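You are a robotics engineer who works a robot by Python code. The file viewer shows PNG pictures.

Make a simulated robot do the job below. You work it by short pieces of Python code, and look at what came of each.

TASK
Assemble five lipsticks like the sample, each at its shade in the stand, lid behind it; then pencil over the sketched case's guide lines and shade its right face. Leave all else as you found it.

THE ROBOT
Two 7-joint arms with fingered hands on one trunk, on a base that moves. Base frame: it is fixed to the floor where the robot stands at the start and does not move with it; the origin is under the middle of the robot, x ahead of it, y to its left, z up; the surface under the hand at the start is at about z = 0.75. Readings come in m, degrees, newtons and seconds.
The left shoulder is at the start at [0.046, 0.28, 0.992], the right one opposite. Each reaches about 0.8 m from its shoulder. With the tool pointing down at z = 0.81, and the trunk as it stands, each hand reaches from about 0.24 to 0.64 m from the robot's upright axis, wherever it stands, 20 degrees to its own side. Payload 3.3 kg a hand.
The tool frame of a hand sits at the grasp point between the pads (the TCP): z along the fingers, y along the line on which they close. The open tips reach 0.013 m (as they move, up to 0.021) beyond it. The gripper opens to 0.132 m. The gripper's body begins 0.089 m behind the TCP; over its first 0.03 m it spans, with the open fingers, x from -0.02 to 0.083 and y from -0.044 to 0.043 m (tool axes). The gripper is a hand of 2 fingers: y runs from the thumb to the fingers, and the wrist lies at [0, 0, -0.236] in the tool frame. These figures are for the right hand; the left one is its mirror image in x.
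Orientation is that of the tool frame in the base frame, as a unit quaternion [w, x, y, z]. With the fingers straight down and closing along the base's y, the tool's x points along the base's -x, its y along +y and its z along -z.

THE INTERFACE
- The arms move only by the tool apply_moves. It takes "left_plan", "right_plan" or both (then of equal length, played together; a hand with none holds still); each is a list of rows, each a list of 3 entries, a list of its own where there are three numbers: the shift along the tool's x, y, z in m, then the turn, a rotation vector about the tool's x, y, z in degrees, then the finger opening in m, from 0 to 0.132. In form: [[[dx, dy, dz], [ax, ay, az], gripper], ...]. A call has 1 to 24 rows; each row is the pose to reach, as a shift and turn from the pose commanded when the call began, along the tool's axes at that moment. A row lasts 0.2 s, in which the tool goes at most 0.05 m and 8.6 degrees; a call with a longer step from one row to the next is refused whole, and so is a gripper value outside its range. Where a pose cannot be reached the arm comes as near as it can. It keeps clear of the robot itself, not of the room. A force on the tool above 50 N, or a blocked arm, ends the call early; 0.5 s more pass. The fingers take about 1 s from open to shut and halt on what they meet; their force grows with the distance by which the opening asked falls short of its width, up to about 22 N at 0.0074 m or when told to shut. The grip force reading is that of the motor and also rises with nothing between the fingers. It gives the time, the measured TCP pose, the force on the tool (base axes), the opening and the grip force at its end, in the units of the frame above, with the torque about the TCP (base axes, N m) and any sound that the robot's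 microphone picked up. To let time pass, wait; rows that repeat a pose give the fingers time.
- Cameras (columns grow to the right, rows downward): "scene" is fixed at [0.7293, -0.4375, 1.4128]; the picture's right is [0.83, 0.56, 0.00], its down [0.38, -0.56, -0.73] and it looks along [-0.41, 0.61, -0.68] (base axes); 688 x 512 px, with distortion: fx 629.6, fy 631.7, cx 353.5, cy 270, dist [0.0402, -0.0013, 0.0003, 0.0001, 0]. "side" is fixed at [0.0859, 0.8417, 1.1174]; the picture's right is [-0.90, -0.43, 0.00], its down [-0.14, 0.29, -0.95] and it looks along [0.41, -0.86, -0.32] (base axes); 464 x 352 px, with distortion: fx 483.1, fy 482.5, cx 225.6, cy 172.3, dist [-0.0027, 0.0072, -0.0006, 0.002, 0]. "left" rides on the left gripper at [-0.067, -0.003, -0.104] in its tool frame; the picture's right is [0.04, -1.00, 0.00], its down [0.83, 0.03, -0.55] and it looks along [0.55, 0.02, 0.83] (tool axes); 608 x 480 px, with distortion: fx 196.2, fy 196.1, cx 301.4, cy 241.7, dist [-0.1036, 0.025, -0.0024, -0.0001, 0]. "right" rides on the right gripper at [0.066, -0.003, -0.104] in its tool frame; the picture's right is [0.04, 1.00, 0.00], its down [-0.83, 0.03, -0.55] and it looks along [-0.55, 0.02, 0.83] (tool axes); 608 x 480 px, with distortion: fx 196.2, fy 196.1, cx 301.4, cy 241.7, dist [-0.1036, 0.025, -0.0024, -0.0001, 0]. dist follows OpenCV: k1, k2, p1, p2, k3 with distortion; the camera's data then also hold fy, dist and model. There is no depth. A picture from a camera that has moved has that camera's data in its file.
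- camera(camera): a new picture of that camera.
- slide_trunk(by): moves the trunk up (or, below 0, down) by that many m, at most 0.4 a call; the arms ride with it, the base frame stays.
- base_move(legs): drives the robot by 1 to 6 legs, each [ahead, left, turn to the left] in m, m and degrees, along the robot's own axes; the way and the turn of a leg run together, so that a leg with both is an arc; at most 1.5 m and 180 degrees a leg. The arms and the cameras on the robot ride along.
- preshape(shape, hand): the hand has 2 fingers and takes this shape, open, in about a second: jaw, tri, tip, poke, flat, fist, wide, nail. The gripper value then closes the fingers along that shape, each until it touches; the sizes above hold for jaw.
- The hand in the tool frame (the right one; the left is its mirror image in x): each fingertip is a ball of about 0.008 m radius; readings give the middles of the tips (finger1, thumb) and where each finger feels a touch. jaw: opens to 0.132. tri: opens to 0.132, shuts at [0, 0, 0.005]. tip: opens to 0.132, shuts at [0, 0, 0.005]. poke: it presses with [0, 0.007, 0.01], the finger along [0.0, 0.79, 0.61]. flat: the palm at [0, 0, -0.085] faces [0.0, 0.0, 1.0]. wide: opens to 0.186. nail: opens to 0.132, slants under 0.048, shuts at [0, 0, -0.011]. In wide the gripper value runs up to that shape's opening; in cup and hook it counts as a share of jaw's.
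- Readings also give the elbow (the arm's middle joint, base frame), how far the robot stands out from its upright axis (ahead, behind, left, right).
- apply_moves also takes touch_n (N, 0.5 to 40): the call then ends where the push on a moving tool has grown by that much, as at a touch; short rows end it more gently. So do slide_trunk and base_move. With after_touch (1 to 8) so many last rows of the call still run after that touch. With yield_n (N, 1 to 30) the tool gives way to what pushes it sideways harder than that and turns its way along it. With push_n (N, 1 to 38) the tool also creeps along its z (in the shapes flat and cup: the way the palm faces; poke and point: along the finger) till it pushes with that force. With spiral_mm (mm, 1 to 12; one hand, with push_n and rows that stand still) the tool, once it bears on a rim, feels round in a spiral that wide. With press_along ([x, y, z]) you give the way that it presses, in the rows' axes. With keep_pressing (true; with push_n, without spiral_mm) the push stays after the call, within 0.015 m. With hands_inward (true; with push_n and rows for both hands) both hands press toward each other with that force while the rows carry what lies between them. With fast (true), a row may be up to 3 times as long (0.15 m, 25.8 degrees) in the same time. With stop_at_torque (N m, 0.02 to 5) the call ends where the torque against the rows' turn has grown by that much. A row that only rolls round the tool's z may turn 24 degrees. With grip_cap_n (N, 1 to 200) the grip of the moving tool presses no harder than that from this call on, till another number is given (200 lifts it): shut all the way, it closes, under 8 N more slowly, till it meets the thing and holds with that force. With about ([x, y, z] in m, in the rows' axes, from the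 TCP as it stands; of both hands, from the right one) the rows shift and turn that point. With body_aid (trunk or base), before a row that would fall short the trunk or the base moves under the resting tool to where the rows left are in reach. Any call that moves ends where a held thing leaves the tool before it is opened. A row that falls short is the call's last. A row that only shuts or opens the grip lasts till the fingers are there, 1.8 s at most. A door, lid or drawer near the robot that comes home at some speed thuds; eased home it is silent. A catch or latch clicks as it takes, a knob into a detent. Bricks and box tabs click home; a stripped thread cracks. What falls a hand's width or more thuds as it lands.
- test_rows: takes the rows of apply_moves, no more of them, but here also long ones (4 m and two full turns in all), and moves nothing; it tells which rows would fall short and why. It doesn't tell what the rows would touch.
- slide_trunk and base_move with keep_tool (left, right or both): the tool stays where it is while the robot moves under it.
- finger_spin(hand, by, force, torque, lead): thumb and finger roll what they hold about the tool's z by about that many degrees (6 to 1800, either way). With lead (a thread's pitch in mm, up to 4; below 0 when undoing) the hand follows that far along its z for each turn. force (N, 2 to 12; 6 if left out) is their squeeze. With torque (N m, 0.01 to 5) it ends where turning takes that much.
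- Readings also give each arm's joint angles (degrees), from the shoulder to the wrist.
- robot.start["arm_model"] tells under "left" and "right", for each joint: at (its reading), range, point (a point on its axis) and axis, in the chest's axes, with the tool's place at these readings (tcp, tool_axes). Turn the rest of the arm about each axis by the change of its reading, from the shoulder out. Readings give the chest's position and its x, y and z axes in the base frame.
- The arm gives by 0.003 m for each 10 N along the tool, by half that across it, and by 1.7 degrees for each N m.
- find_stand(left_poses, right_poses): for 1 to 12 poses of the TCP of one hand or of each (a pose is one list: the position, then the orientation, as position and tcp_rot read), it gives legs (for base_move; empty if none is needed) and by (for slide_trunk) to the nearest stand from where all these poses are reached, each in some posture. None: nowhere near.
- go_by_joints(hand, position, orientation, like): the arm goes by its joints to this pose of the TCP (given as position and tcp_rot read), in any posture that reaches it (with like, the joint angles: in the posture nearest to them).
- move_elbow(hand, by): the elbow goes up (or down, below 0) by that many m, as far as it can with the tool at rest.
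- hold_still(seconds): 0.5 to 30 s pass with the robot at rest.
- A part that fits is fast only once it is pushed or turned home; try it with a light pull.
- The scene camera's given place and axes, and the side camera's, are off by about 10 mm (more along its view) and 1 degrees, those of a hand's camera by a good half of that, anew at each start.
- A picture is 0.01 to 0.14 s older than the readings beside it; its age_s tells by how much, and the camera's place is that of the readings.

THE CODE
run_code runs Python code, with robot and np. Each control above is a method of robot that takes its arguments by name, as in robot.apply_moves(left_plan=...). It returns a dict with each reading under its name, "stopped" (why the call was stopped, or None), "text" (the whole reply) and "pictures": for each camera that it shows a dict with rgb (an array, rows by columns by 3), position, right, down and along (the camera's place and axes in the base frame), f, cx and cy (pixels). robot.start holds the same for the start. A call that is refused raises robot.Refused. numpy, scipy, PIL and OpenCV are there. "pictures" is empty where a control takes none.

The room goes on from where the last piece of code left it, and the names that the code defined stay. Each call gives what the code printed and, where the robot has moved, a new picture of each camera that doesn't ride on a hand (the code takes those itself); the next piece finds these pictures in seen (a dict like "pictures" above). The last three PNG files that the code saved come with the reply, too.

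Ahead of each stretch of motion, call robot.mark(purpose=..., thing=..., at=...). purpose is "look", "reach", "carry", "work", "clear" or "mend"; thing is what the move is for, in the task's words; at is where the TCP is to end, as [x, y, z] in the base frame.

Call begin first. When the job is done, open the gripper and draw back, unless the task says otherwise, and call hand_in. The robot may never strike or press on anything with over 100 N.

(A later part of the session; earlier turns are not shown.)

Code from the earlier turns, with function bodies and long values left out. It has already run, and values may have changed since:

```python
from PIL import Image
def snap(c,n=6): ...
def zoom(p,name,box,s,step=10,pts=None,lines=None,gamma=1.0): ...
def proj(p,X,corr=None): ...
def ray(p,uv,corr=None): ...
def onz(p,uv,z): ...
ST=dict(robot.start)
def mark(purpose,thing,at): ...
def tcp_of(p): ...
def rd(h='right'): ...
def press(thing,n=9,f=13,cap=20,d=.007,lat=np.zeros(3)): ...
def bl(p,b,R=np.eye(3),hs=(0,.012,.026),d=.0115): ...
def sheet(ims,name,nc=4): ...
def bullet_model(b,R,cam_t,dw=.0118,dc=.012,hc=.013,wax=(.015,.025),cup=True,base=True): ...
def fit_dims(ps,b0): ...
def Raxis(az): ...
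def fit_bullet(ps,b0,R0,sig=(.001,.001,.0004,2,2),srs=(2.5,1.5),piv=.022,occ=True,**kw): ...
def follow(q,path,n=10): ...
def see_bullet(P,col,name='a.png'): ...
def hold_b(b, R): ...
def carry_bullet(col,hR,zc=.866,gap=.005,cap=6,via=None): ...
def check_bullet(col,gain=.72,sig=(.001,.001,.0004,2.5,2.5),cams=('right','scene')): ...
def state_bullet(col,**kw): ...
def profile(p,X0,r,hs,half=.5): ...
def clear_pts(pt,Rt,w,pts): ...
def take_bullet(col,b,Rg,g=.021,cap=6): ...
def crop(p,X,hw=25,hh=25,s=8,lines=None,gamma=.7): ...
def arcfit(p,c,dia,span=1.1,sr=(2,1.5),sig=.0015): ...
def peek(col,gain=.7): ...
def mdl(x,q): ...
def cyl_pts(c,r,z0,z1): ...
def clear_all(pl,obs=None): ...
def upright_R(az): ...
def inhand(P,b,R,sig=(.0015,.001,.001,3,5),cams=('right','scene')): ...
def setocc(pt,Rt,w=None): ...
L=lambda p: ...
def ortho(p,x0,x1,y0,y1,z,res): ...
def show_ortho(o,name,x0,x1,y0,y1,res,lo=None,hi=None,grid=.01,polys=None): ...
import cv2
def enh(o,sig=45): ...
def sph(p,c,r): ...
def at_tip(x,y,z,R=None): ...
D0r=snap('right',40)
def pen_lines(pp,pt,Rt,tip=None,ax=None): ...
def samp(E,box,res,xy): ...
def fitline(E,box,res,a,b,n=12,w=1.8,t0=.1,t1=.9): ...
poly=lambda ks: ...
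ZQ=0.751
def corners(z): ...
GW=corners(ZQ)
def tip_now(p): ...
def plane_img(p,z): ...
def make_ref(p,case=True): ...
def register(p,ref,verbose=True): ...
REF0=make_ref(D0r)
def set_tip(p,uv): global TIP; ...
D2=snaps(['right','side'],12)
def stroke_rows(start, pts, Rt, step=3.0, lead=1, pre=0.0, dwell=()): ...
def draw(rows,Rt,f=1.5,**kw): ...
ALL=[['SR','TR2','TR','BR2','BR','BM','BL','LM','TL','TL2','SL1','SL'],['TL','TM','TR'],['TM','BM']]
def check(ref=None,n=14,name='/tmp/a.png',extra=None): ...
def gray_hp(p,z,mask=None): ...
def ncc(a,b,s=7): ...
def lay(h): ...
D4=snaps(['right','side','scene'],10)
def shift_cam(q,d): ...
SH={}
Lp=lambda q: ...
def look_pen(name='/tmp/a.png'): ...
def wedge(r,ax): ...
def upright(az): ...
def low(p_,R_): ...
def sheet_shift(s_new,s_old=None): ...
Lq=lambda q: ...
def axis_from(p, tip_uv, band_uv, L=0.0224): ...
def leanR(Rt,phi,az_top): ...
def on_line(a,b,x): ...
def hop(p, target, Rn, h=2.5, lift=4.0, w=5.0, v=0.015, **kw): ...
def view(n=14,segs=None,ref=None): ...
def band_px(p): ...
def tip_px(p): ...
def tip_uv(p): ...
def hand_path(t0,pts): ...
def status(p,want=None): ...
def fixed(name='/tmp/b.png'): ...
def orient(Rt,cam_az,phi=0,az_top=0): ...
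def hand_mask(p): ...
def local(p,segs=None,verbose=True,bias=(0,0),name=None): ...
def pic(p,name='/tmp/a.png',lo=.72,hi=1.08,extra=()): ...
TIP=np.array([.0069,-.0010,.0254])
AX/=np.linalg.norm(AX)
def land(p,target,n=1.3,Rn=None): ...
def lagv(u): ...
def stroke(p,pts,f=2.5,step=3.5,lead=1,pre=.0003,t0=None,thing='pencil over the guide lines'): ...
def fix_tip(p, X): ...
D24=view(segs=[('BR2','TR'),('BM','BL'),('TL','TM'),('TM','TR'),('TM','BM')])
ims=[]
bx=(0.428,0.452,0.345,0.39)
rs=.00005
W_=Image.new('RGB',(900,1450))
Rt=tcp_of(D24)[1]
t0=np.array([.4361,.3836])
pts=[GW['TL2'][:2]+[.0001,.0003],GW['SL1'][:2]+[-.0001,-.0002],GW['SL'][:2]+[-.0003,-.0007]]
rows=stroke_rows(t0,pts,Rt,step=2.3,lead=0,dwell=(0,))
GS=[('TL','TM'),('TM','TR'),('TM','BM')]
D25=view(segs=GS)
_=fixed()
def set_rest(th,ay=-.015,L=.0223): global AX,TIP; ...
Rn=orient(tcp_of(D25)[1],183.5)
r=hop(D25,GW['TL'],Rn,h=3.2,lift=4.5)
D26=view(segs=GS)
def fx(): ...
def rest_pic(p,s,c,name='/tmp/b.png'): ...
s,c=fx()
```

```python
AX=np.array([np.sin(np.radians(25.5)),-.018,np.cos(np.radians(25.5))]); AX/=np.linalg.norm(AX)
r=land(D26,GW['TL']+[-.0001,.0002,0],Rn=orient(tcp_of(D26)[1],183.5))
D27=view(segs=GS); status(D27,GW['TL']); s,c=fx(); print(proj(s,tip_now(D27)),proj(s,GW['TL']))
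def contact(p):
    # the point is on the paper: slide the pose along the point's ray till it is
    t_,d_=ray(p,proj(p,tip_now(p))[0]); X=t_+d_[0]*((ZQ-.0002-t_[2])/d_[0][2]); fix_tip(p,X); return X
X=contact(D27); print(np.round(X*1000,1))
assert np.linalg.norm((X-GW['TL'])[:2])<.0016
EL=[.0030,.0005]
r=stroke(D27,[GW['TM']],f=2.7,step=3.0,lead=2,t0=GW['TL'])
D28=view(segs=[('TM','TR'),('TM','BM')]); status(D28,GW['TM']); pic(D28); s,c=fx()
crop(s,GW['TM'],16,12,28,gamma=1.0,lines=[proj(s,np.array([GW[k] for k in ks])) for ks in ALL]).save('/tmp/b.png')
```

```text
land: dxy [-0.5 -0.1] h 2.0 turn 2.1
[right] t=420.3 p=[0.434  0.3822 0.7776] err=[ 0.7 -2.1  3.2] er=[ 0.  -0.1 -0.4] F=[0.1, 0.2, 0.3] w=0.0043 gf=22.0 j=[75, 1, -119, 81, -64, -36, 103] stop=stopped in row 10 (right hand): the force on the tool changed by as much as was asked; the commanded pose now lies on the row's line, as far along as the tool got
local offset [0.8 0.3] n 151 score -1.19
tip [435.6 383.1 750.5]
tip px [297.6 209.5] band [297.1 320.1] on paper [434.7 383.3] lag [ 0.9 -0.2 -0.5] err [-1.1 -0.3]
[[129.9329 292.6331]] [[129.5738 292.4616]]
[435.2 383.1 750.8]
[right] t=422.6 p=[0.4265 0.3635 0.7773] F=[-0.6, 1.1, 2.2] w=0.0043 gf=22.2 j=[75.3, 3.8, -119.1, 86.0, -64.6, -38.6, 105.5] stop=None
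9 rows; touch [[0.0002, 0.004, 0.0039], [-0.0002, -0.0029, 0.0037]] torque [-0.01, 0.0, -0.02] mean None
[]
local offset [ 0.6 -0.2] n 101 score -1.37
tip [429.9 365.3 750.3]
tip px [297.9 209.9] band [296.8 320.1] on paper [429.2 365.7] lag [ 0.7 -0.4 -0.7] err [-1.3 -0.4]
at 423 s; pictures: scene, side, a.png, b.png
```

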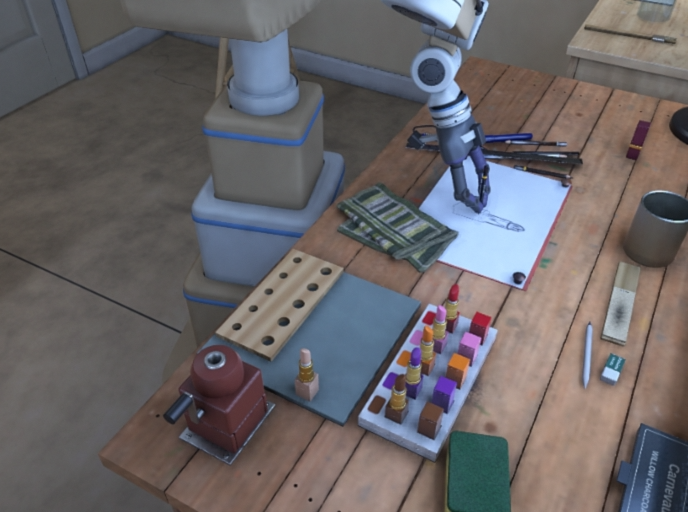

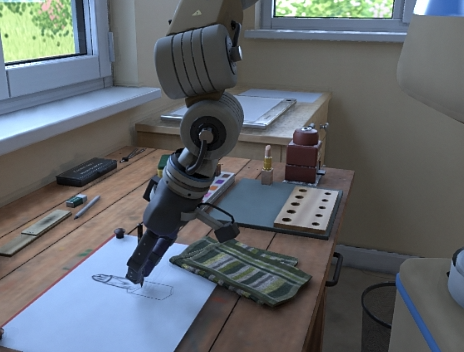

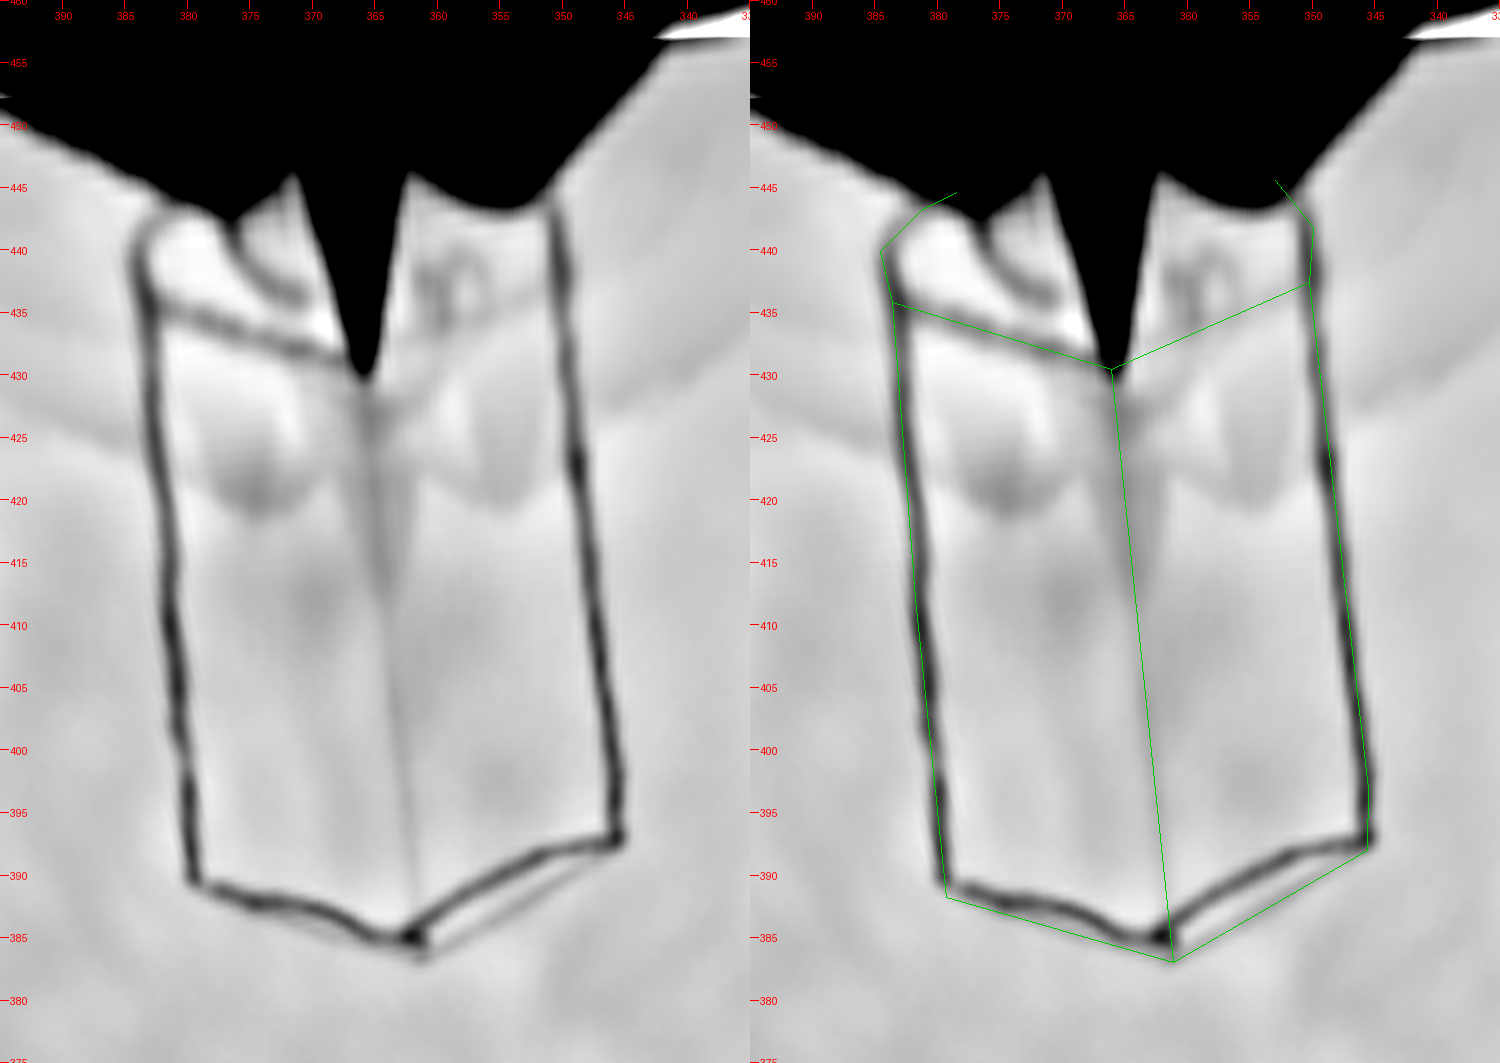

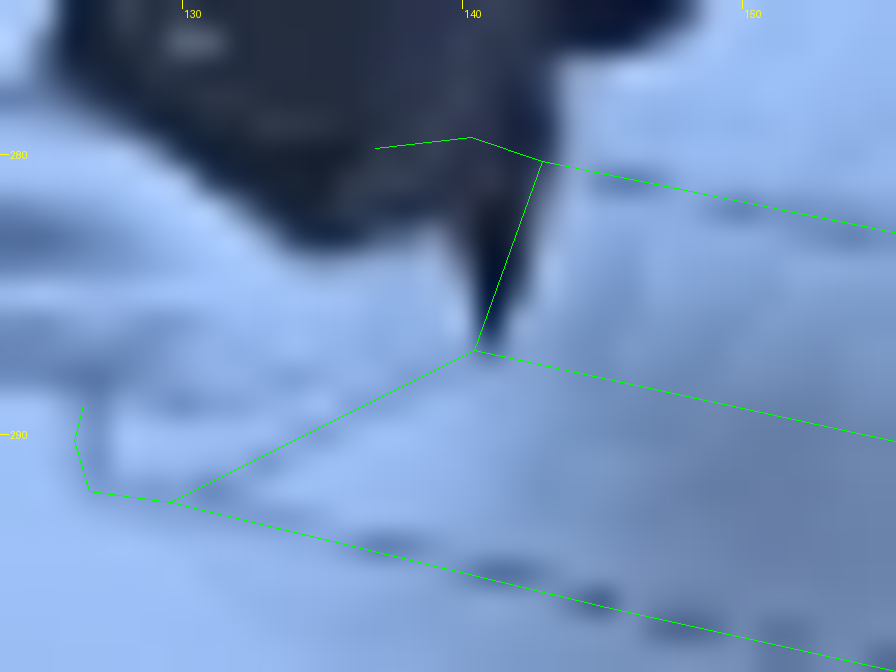

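```python
fix_tip(D28,[.4298,.3656,ZQ-.0003]); EL=[.0024,.0005]
r=stroke(D28,[(GW['TM']+GW['TR'])/2+[-.0001,0,0],GW['TR']+[-.0003,0,0]],f=2.7,step=3.0,lead=0,pre=0,t0=np.array([.4298,.3659]))
D29=view(segs=[('TL','TM'),('TM','BM'),('BR2','TR')]); status(D29,GW['TR']); pic(D29)
```

```text
[right] t=424.3 p=[0.4352 0.3488 0.7762] F=[-0.7, 0.3, 2.1] w=0.0043 gf=21.9 j=[75.8, 7.0, -119.7, 88.4, -63.2, -39.4, 104.1] stop=None
7 rows; touch [[0.0007, 0.0044, 0.0049], [0.0006, -0.0028, 0.0039]] torque [0.0, 0.02, 0.01] mean None
[]
local offset [0.4 0.3] n 203 score -5.01
tip [438.  349.7 750.3]
tip px [297.8 210.6] band [296.5 321.1] on paper [438.  350.2] lag [-0.  -0.4 -0.7] err [ 0.6 -0.1]
at 424 s; pictures: scene, side, a.png
```

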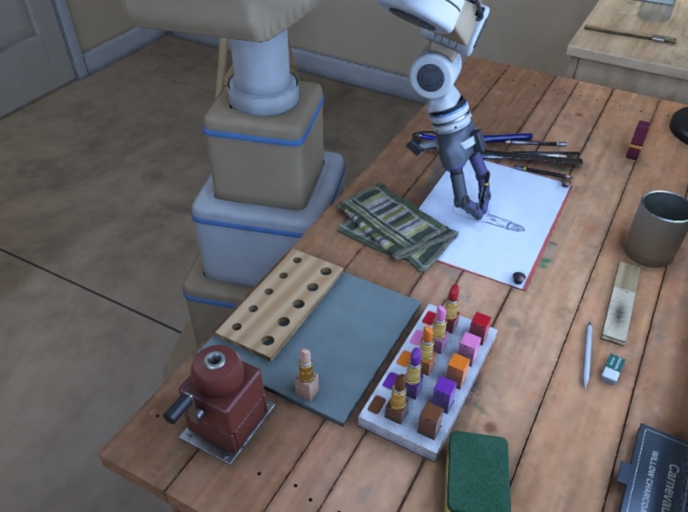

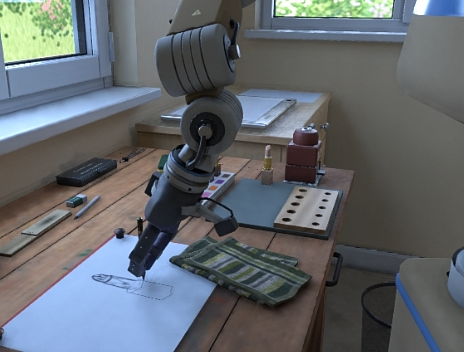

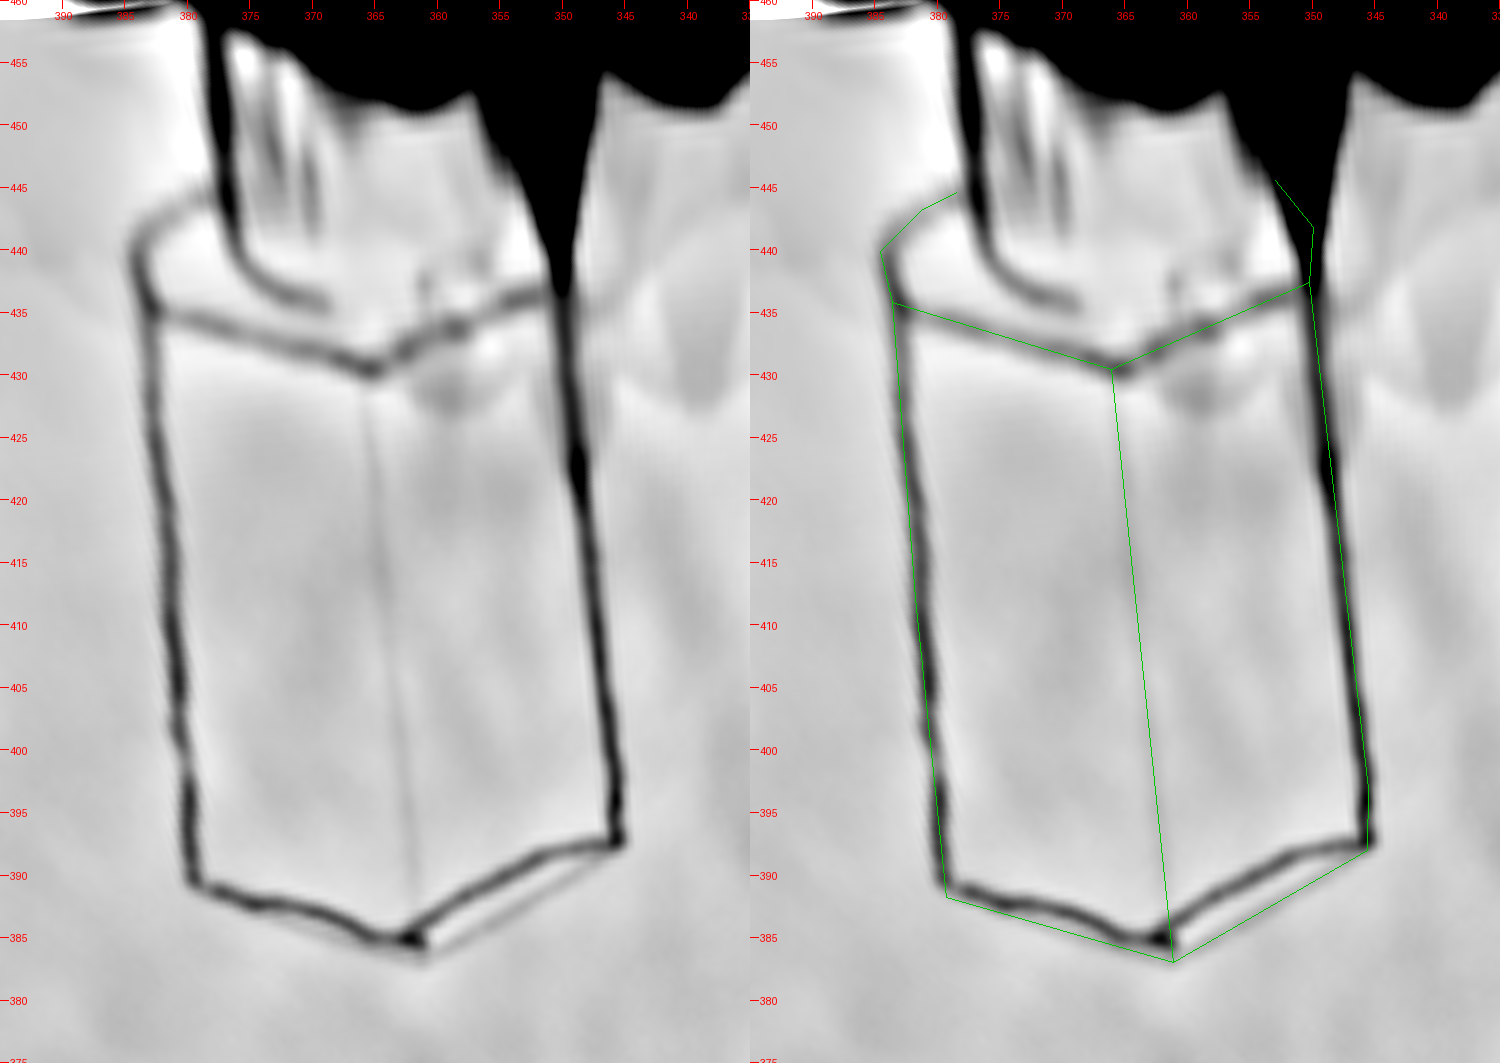

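```python
contact(D29); set_rest(25.5,L=.0219)
Rn=orient(tcp_of(D29)[1],186)
mark('work','pencil over the guide lines',GW['TM']-Rn@TIP)
r=hop(D29,GW['TM'],Rn,h=3.0,lift=4.0); print('perp, along, y',wedge(r,AX))
SG=[('TL','TM'),('TM','BM'),('BR2','TR'),('TM','TR')]
D30=view(segs=SG); status(D30); s,c=fx(); rest_pic(D30,s,c)
```

```text
[right] t=425.4 p=[0.4288 0.3646 0.78  ] err=[-0.  -2.  -0.1] er=[ 0.   0.3 -0.2] F=[0.2, 0.1, 0.4] w=0.0043 gf=22.0 j=[76, 5, -119, 87, -63, -39, 102] stop=None
perp, along, y [(np.float64(0.9), np.float64(-0.9), np.float64(-5.5)), (np.float64(-0.3), np.float64(-0.3), np.float64(5.0))]
local offset [0.4 0.3] n 218 score -5.94
tip [431.1 366.1 753.1]
tip px [297.6 210.1] band [297.2 320.1] on paper [434.2 366.7] lag [-3.1 -0.6  2.1]
at 425 s; pictures: scene, side, b.png
```

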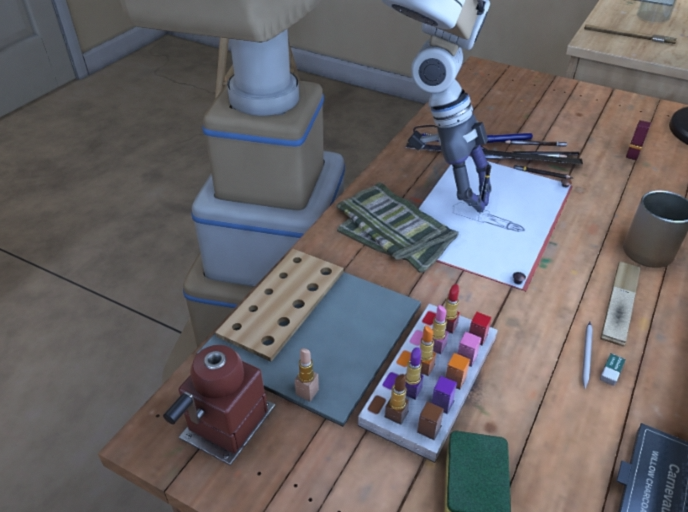

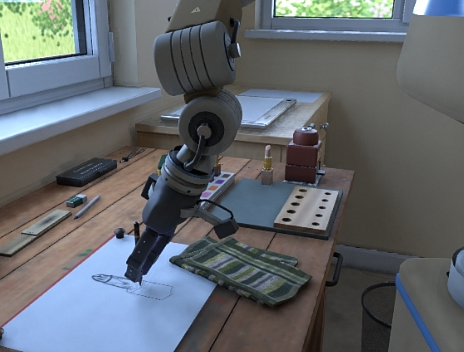

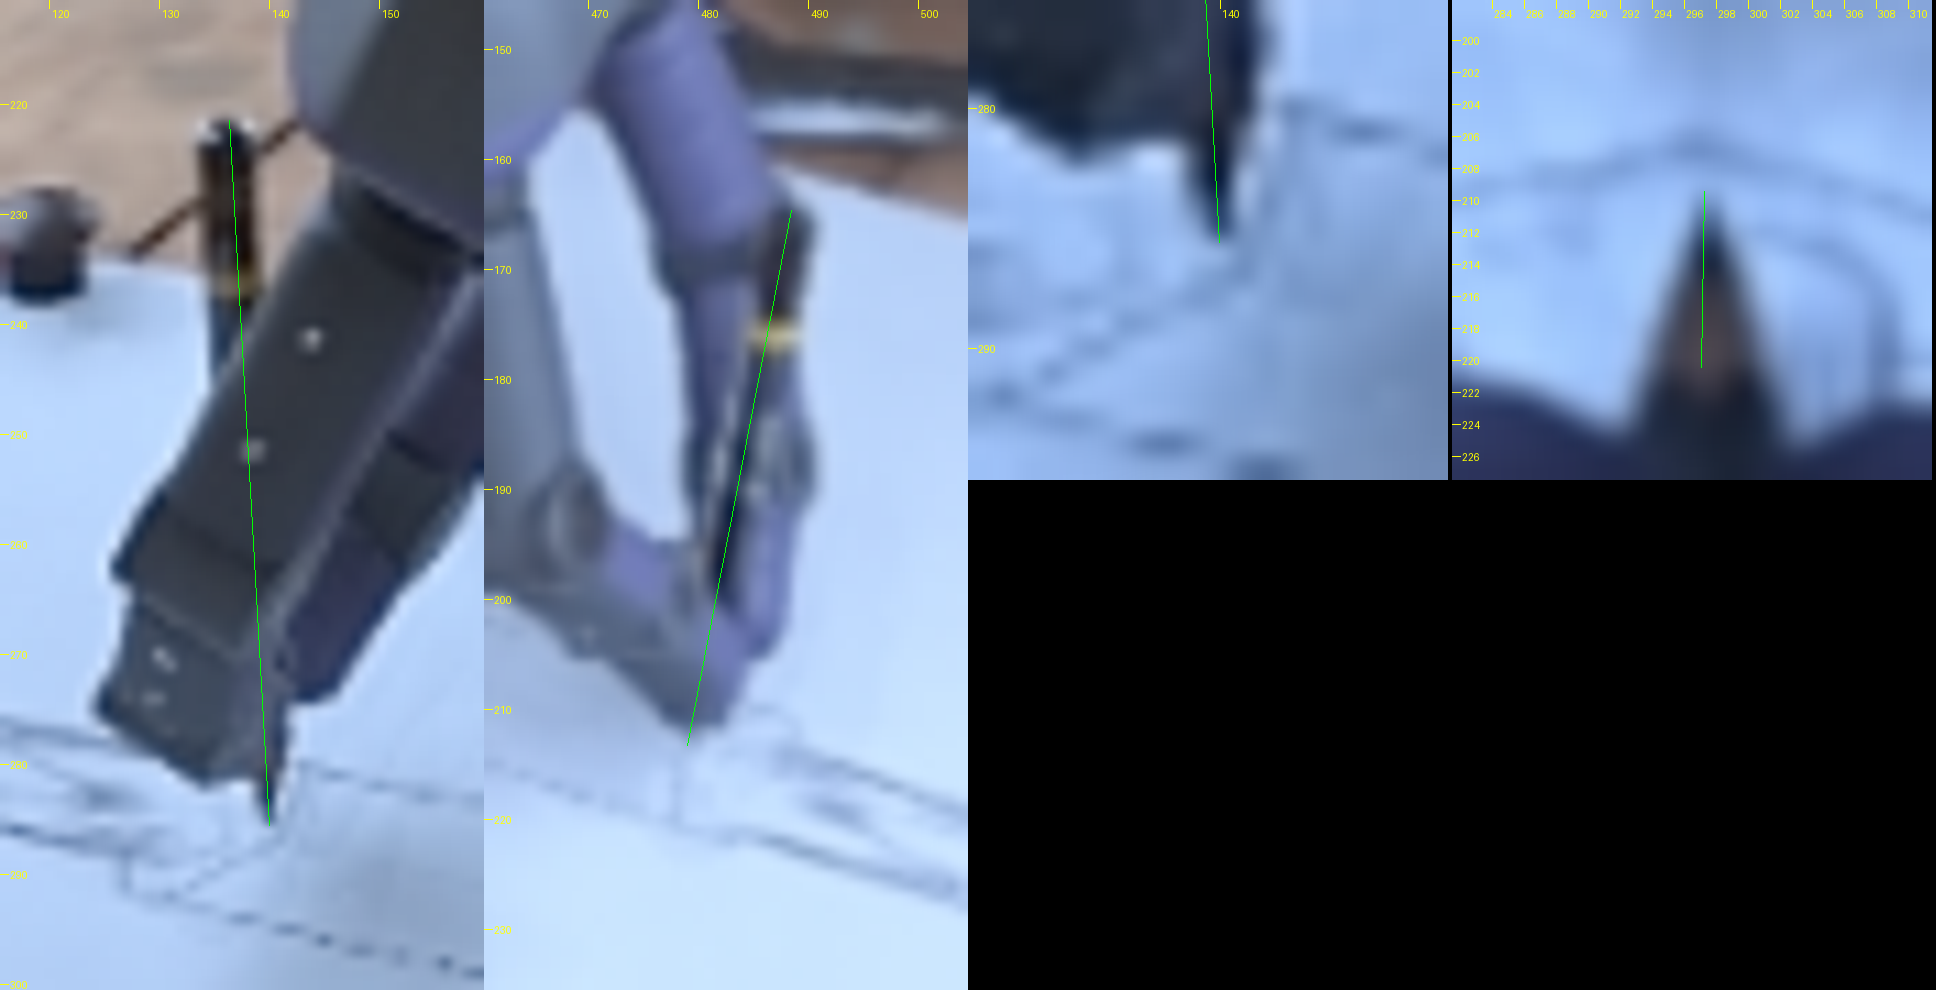

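```python
print(set_tip(D30,(297.5,209.6)))
r=land(D30,GW['TM']+[.0001,0,0])
D31=view(segs=SG); X=contact(D31); print(np.round(X*1000,1),GW['TM'])
assert np.linalg.norm((X-GW['TM'])[:2])<.0016
EL=[.0047,.0005]
r=stroke(D31,[GW['BM']+[.0003,0,0]],f=2.6,step=3.6,lead=2,t0=np.array([X[0],GW['TM'][1]]))
D32=view(segs=[('BL','LM'),('BR2','TR'),('BR2','BR')]); status(D32,GW['BM']); pic(D32); s,c=fx()
sheet([crop(q,GW['BM']+[.01,0,0],22,15,20,gamma=1.0,lines=[proj(q,np.array([GW[k] for k in ks])) for ks in ALL[:1]]) for q in (s,c)],'/tmp/b.png')
```

```text
[ 9.742  -0.8486 24.1262]
land: dxy [-0.6 -0.2] h 2.2 turn 0.0
[right] t=427.3 p=[0.4286 0.3647 0.777 ] err=[-0.4 -1.7  3. ] er=[ 0.2  0.1 -0.1] F=[0.6, 0.5, 1.8] w=0.0043 gf=22.3 j=[76, 5, -119, 87, -63, -39, 102] stop=stopped in row 7 (right hand): the force on the tool changed by as much as was asked; the commanded pose now lies on the row's line, as far along as the tool got
local offset [0.7 0. ] n 208 score -5.84
tip [430.6 366.7 750.8]
[430.6 366.7 750.8] [0.4304 0.3661 0.751 ]
[right] t=431.3 p=[0.3761 0.3588 0.7763] F=[0.2, 0.1, 1.6] w=0.0043 gf=22.2 j=[72.0, 1.7, -117.8, 93.8, -72.9, -44.6, 115.1] stop=None
18 rows; touch [[0.0001, 0.0031, 0.0038], [0.0001, -0.0026, 0.0041]] torque [-0.01, -0.02, -0.04] mean None
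[]
local offset [0.3 0.1] n 1 score 0.0
tip [380.  359.7 750.1]
tip px [297.4 214.7] band [296.3 311.3] on paper [384.7 360.3] lag [-4.7 -0.6 -0.9] err [ 1.7 -0.8]
at 431 s; pictures: scene, side, a.png, b.png
```

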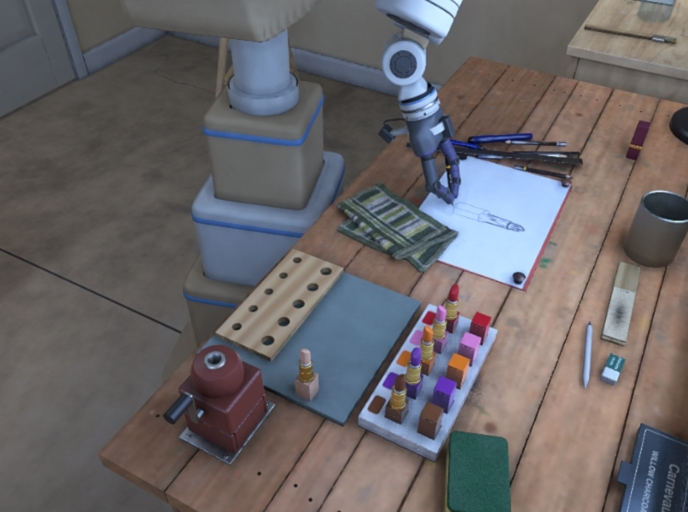

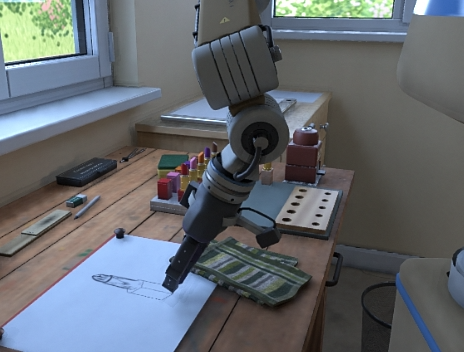

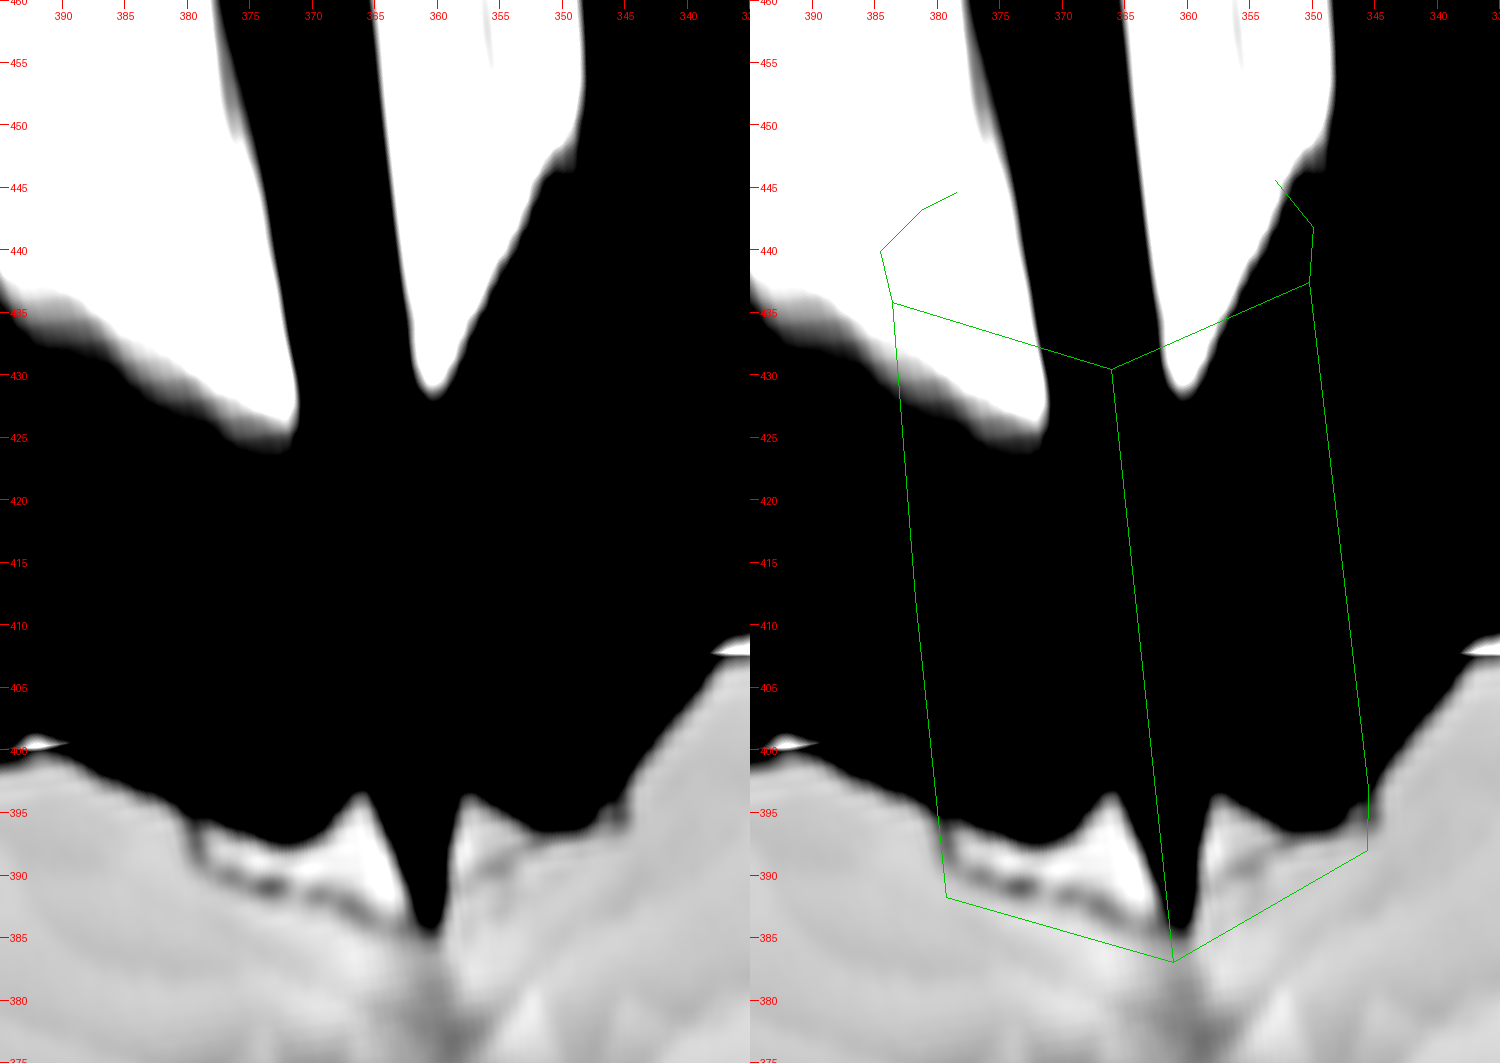

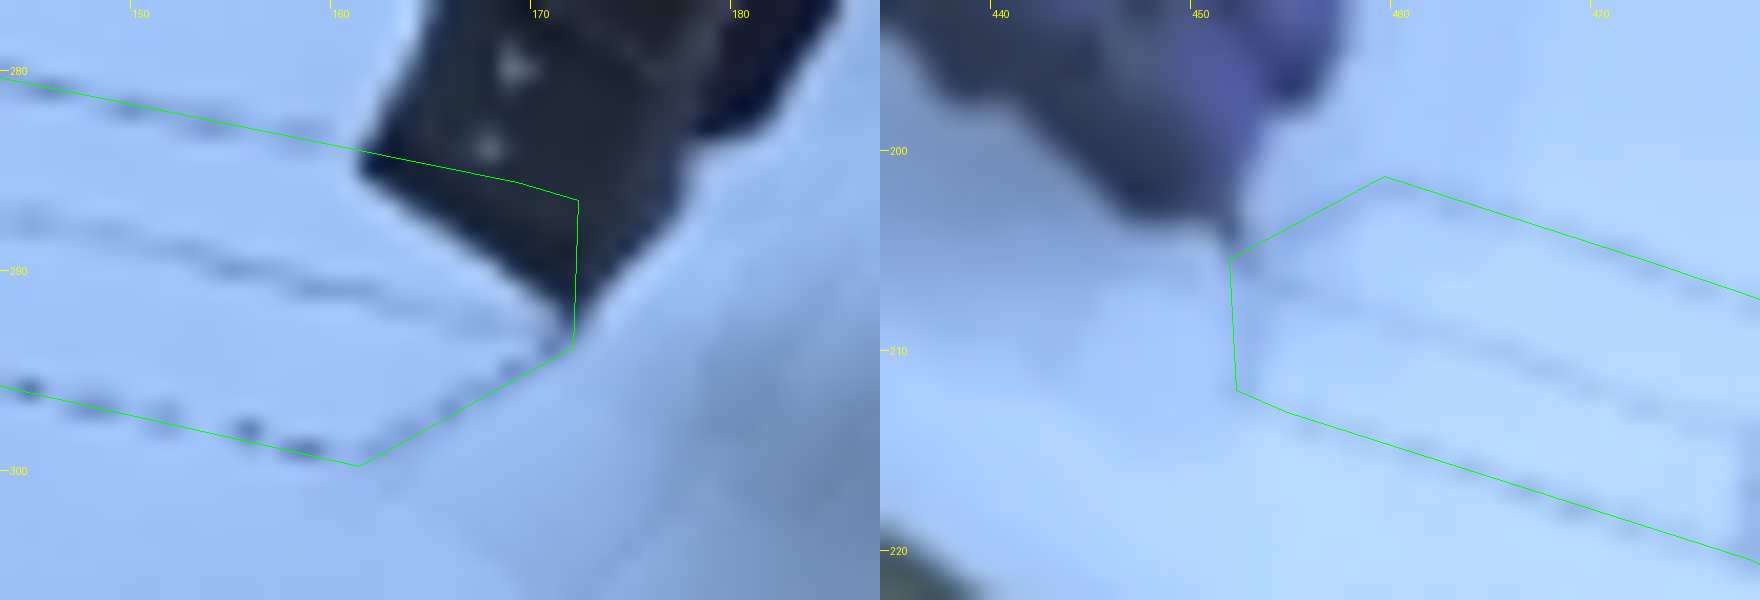

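```python
LB=(0.372,0.455,0.335,0.395); LR=0.0001
def hp_img(p):
    o=np.log(ortho(p,*LB,ZQ,LR).mean(-1).clip(5)); q=dict(p); hm=hand_mask(p); hm[207:230,291:304]=0
    q['f32']=np.repeat(hm[...,None].astype(np.float32),3,2); m0=(ortho(q,*LB,ZQ,LR)[...,0]>.98).astype(np.float32)
    m=cv2.erode(m0.astype(np.uint8),np.ones((17,17)))
    g_=lambda s_:cv2.GaussianBlur(o*m0,(0,0),s_)/np.maximum(cv2.GaussianBlur(m0,(0,0),s_),1e-3)
    return (np.clip(g_(3)-g_(12),-.08,.04)*m).astype(np.float32),m
def local2(p,ref,region=None,verbose=True):
    a,ma=hp_img(ref); b,mb=hp_img(p)
    if region is not None: a=a*region
    S=cv2.matchTemplate(b,a[35:-35,35:-35],cv2.TM_CCORR); i,j=np.unravel_index(S.argmax(),S.shape); d=np.array([-(i-35)*LR,-(j-35)*LR,0])
    p['dc']=p['dc']-np.r_[p['_R'].T@d,0,0,0]
    if verbose: print('match offset',np.round(d[:2]*1000,1),'score',round(float(S.max()),1))
    return d
def view2(ref,region=None,n=14):
    p=snap('right',n); p['st']=dict(ST); register(p,REF0,False); local2(p,ref,region); print('tip',np.round(tip_now(p)*1000,1)); return p
register(D32,REF0,False); local2(D32,D25); status(D32,GW['BM'])
tp=np.array([.3833,.3606]); fix_tip(D32,np.r_[tp+[-.0047,-.0005],ZQ-.0009])
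set_rest(18.3,L=.0218)
Rn=orient(tcp_of(D32)[1],186.5)
mark('work','pencil over the guide lines',GW['BL']-Rn@TIP)
r=hop(D32,GW['BL'],Rn,h=3.0,lift=4.5); print('perp, along, y',wedge(r,AX))
D33=view2(D25); status(D33); s,c=fx(); rest_pic(D33,s,c); pic(D33)
```

```text
match offset [ 1.3 -0.4] score 2.5
tip px [297.4 214.7] band [296.3 311.3] on paper [383.7 360.8] lag [-4.7 -0.6 -0.9] err [ 0.7 -0.3]
[right] t=432.4 p=[0.3859 0.3787 0.781 ] err=[-1.3 -1.1  0.9] er=[-0.1 -0.3  0.1] F=[-0.2, -0.1, 0.5] w=0.0043 gf=21.8 j=[74, 3, -114, 88, -68, -34, 103] stop=None
perp, along, y [(np.float64(-0.1), np.float64(-0.4), np.float64(-5.7)), (np.float64(-0.1), np.float64(-0.7), np.float64(5.2))]
match offset [0.8 0.2] score 22.9
tip [388.7 380.4 753.9]
tip px [297.  212.8] band [298.  314.7] on paper [392.  380.8] lag [-3.3 -0.4  2.9]
at 432 s; pictures: scene, side, b.png, a.png
```

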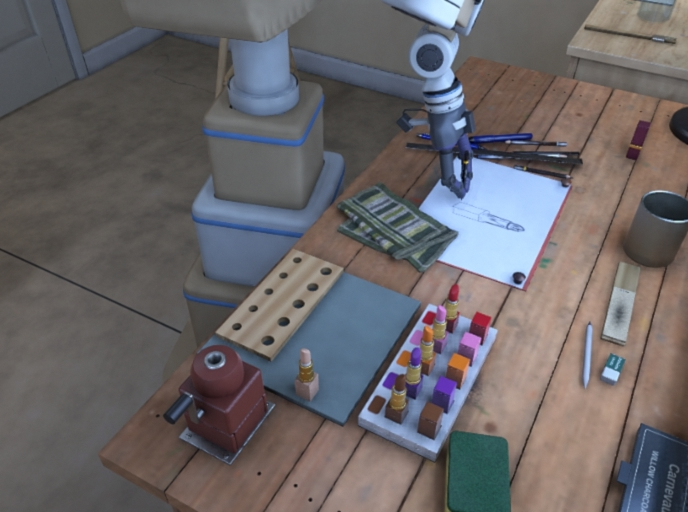

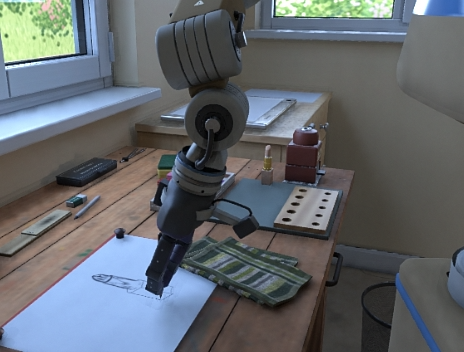

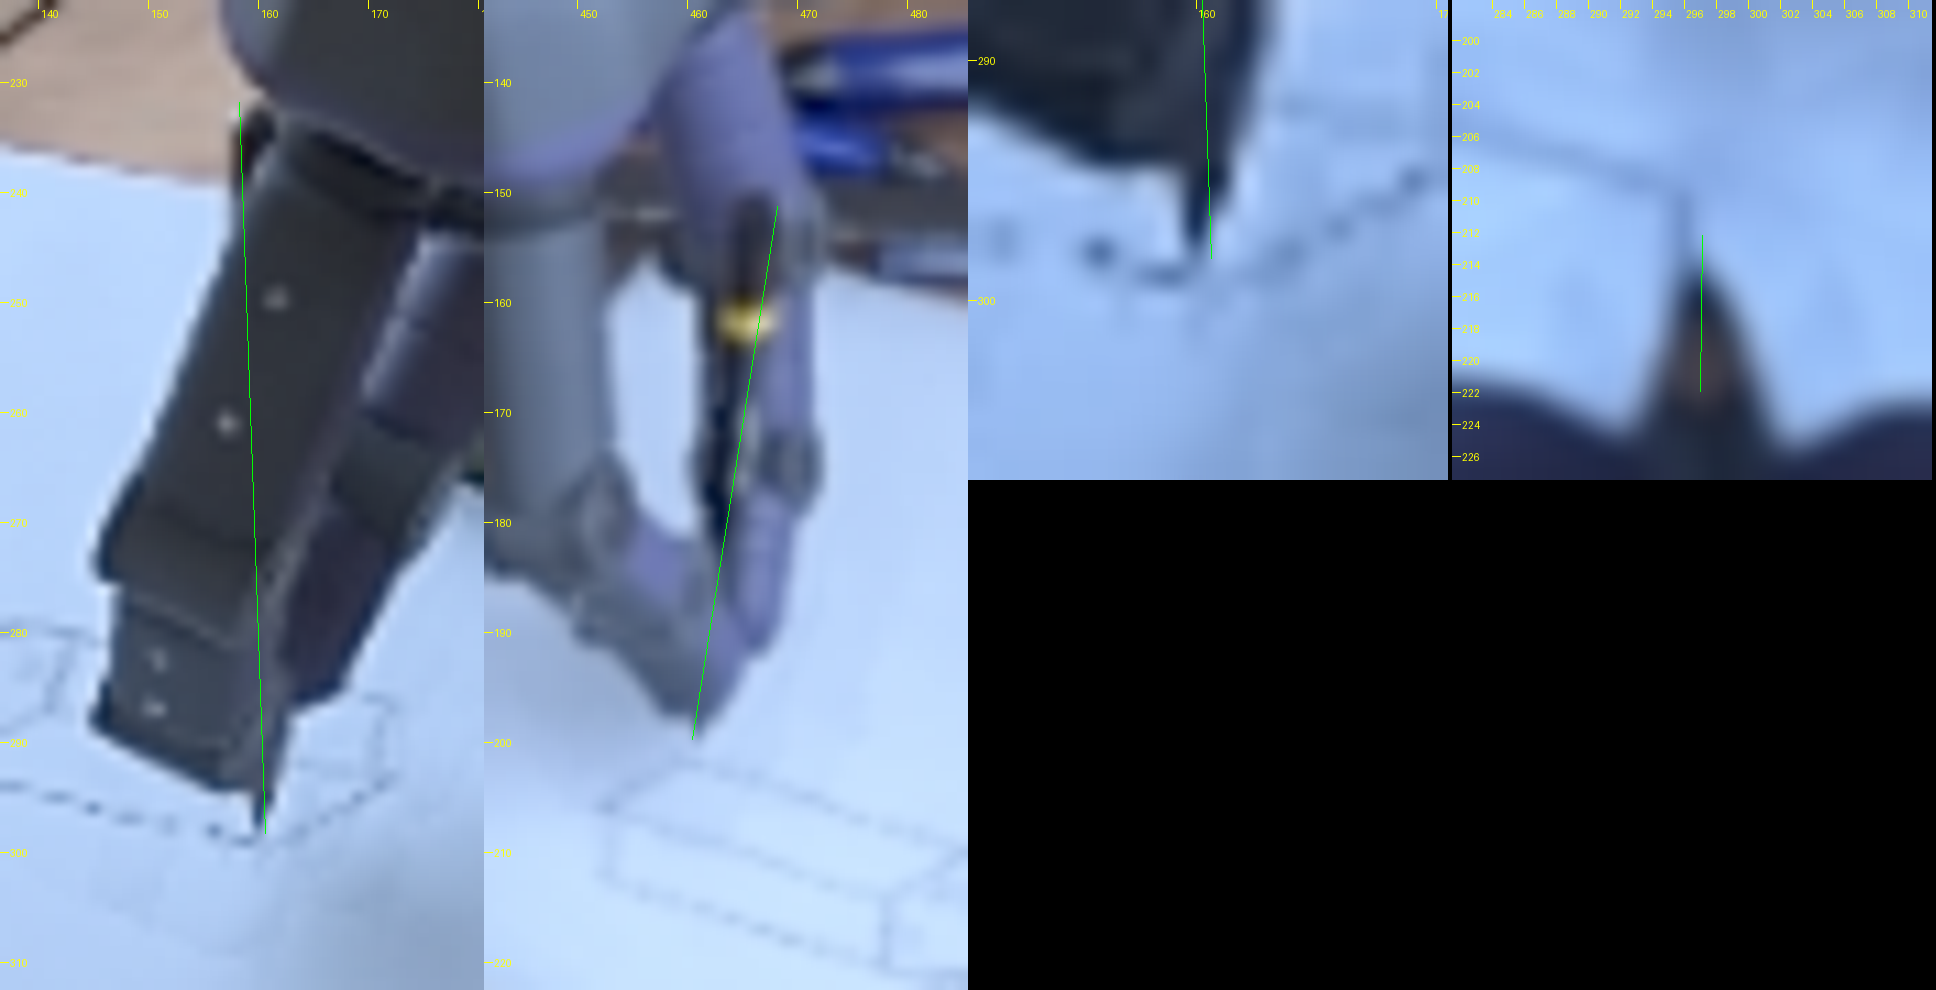

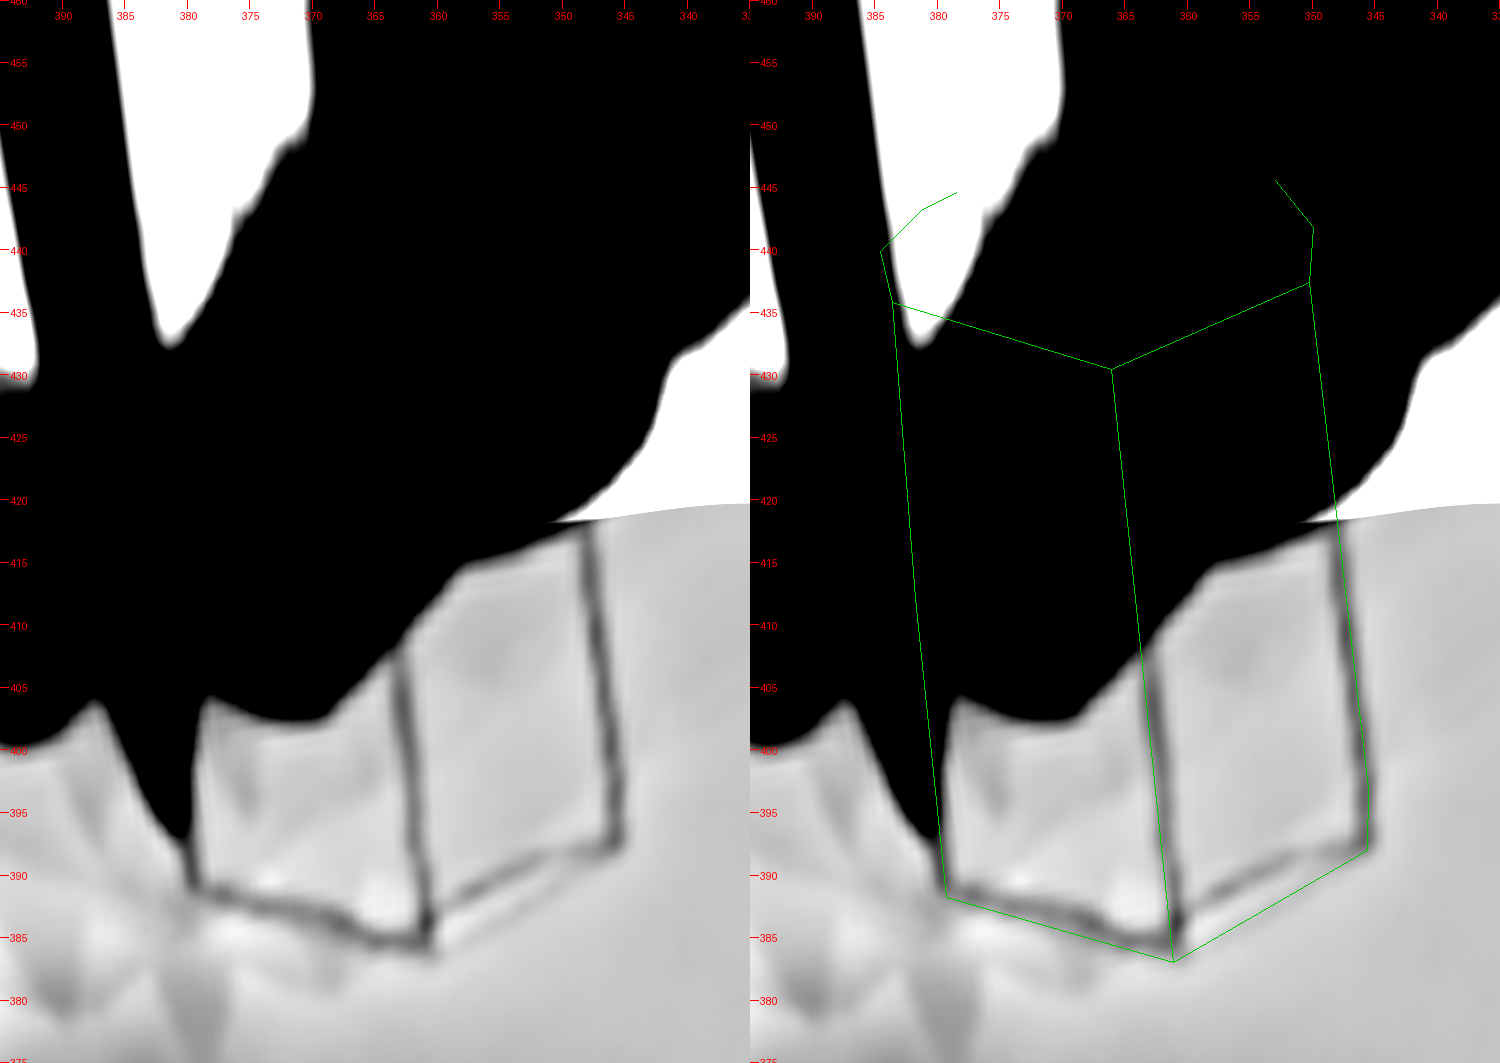

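```python
set_rest(16.8,ay=-.025,L=.0217); print(set_tip(D33,(297.0,213.0)))
r=land(D33,GW['BL']+[-.0003,0,0],Rn=orient(tcp_of(D33)[1],186.5))
D34=view2(D25); X=contact(D34); status(D34,GW['BL']); print(np.round(X*1000,1),GW['BL']); s,c=fx()
sheet([crop(q,GW['BL'],12,9,36,gamma=1.0,lines=[proj(q,np.array([GW[k] for k in ks])) for ks in ALL[:1]]) for q in (s,c)],'/tmp/b.png'); pic(D34)
```

```text
[ 6.5826 -1.1176 25.1269]
land: dxy [-1.4 -1.1] h 3.0 turn 1.9
[right] t=434.5 p=[0.3867 0.3767 0.7773] err=[-0.2 -2.9  3.3] er=[-0.2  0.   0.1] F=[1.0, 0.1, 0.6] w=0.0043 gf=22.5 j=[74, 5, -114, 88, -66, -32, 100] stop=stopped in row 8 (right hand): the force on the tool changed by as much as was asked; the commanded pose now lies on the row's line, as far along as the tool got
match offset [0.8 0.3] score 20.0
tip [388.1 377.4 750.8]
tip px [297.6 211.5] band [297.6 315.3] on paper [386.4 377.7] lag [ 1.7 -0.2 -0.2] err [-1.8 -1.6]
[388.1 377.4 750.8] [0.3882 0.3793 0.751 ]
at 434 s; pictures: scene, side, b.png, a.png
```

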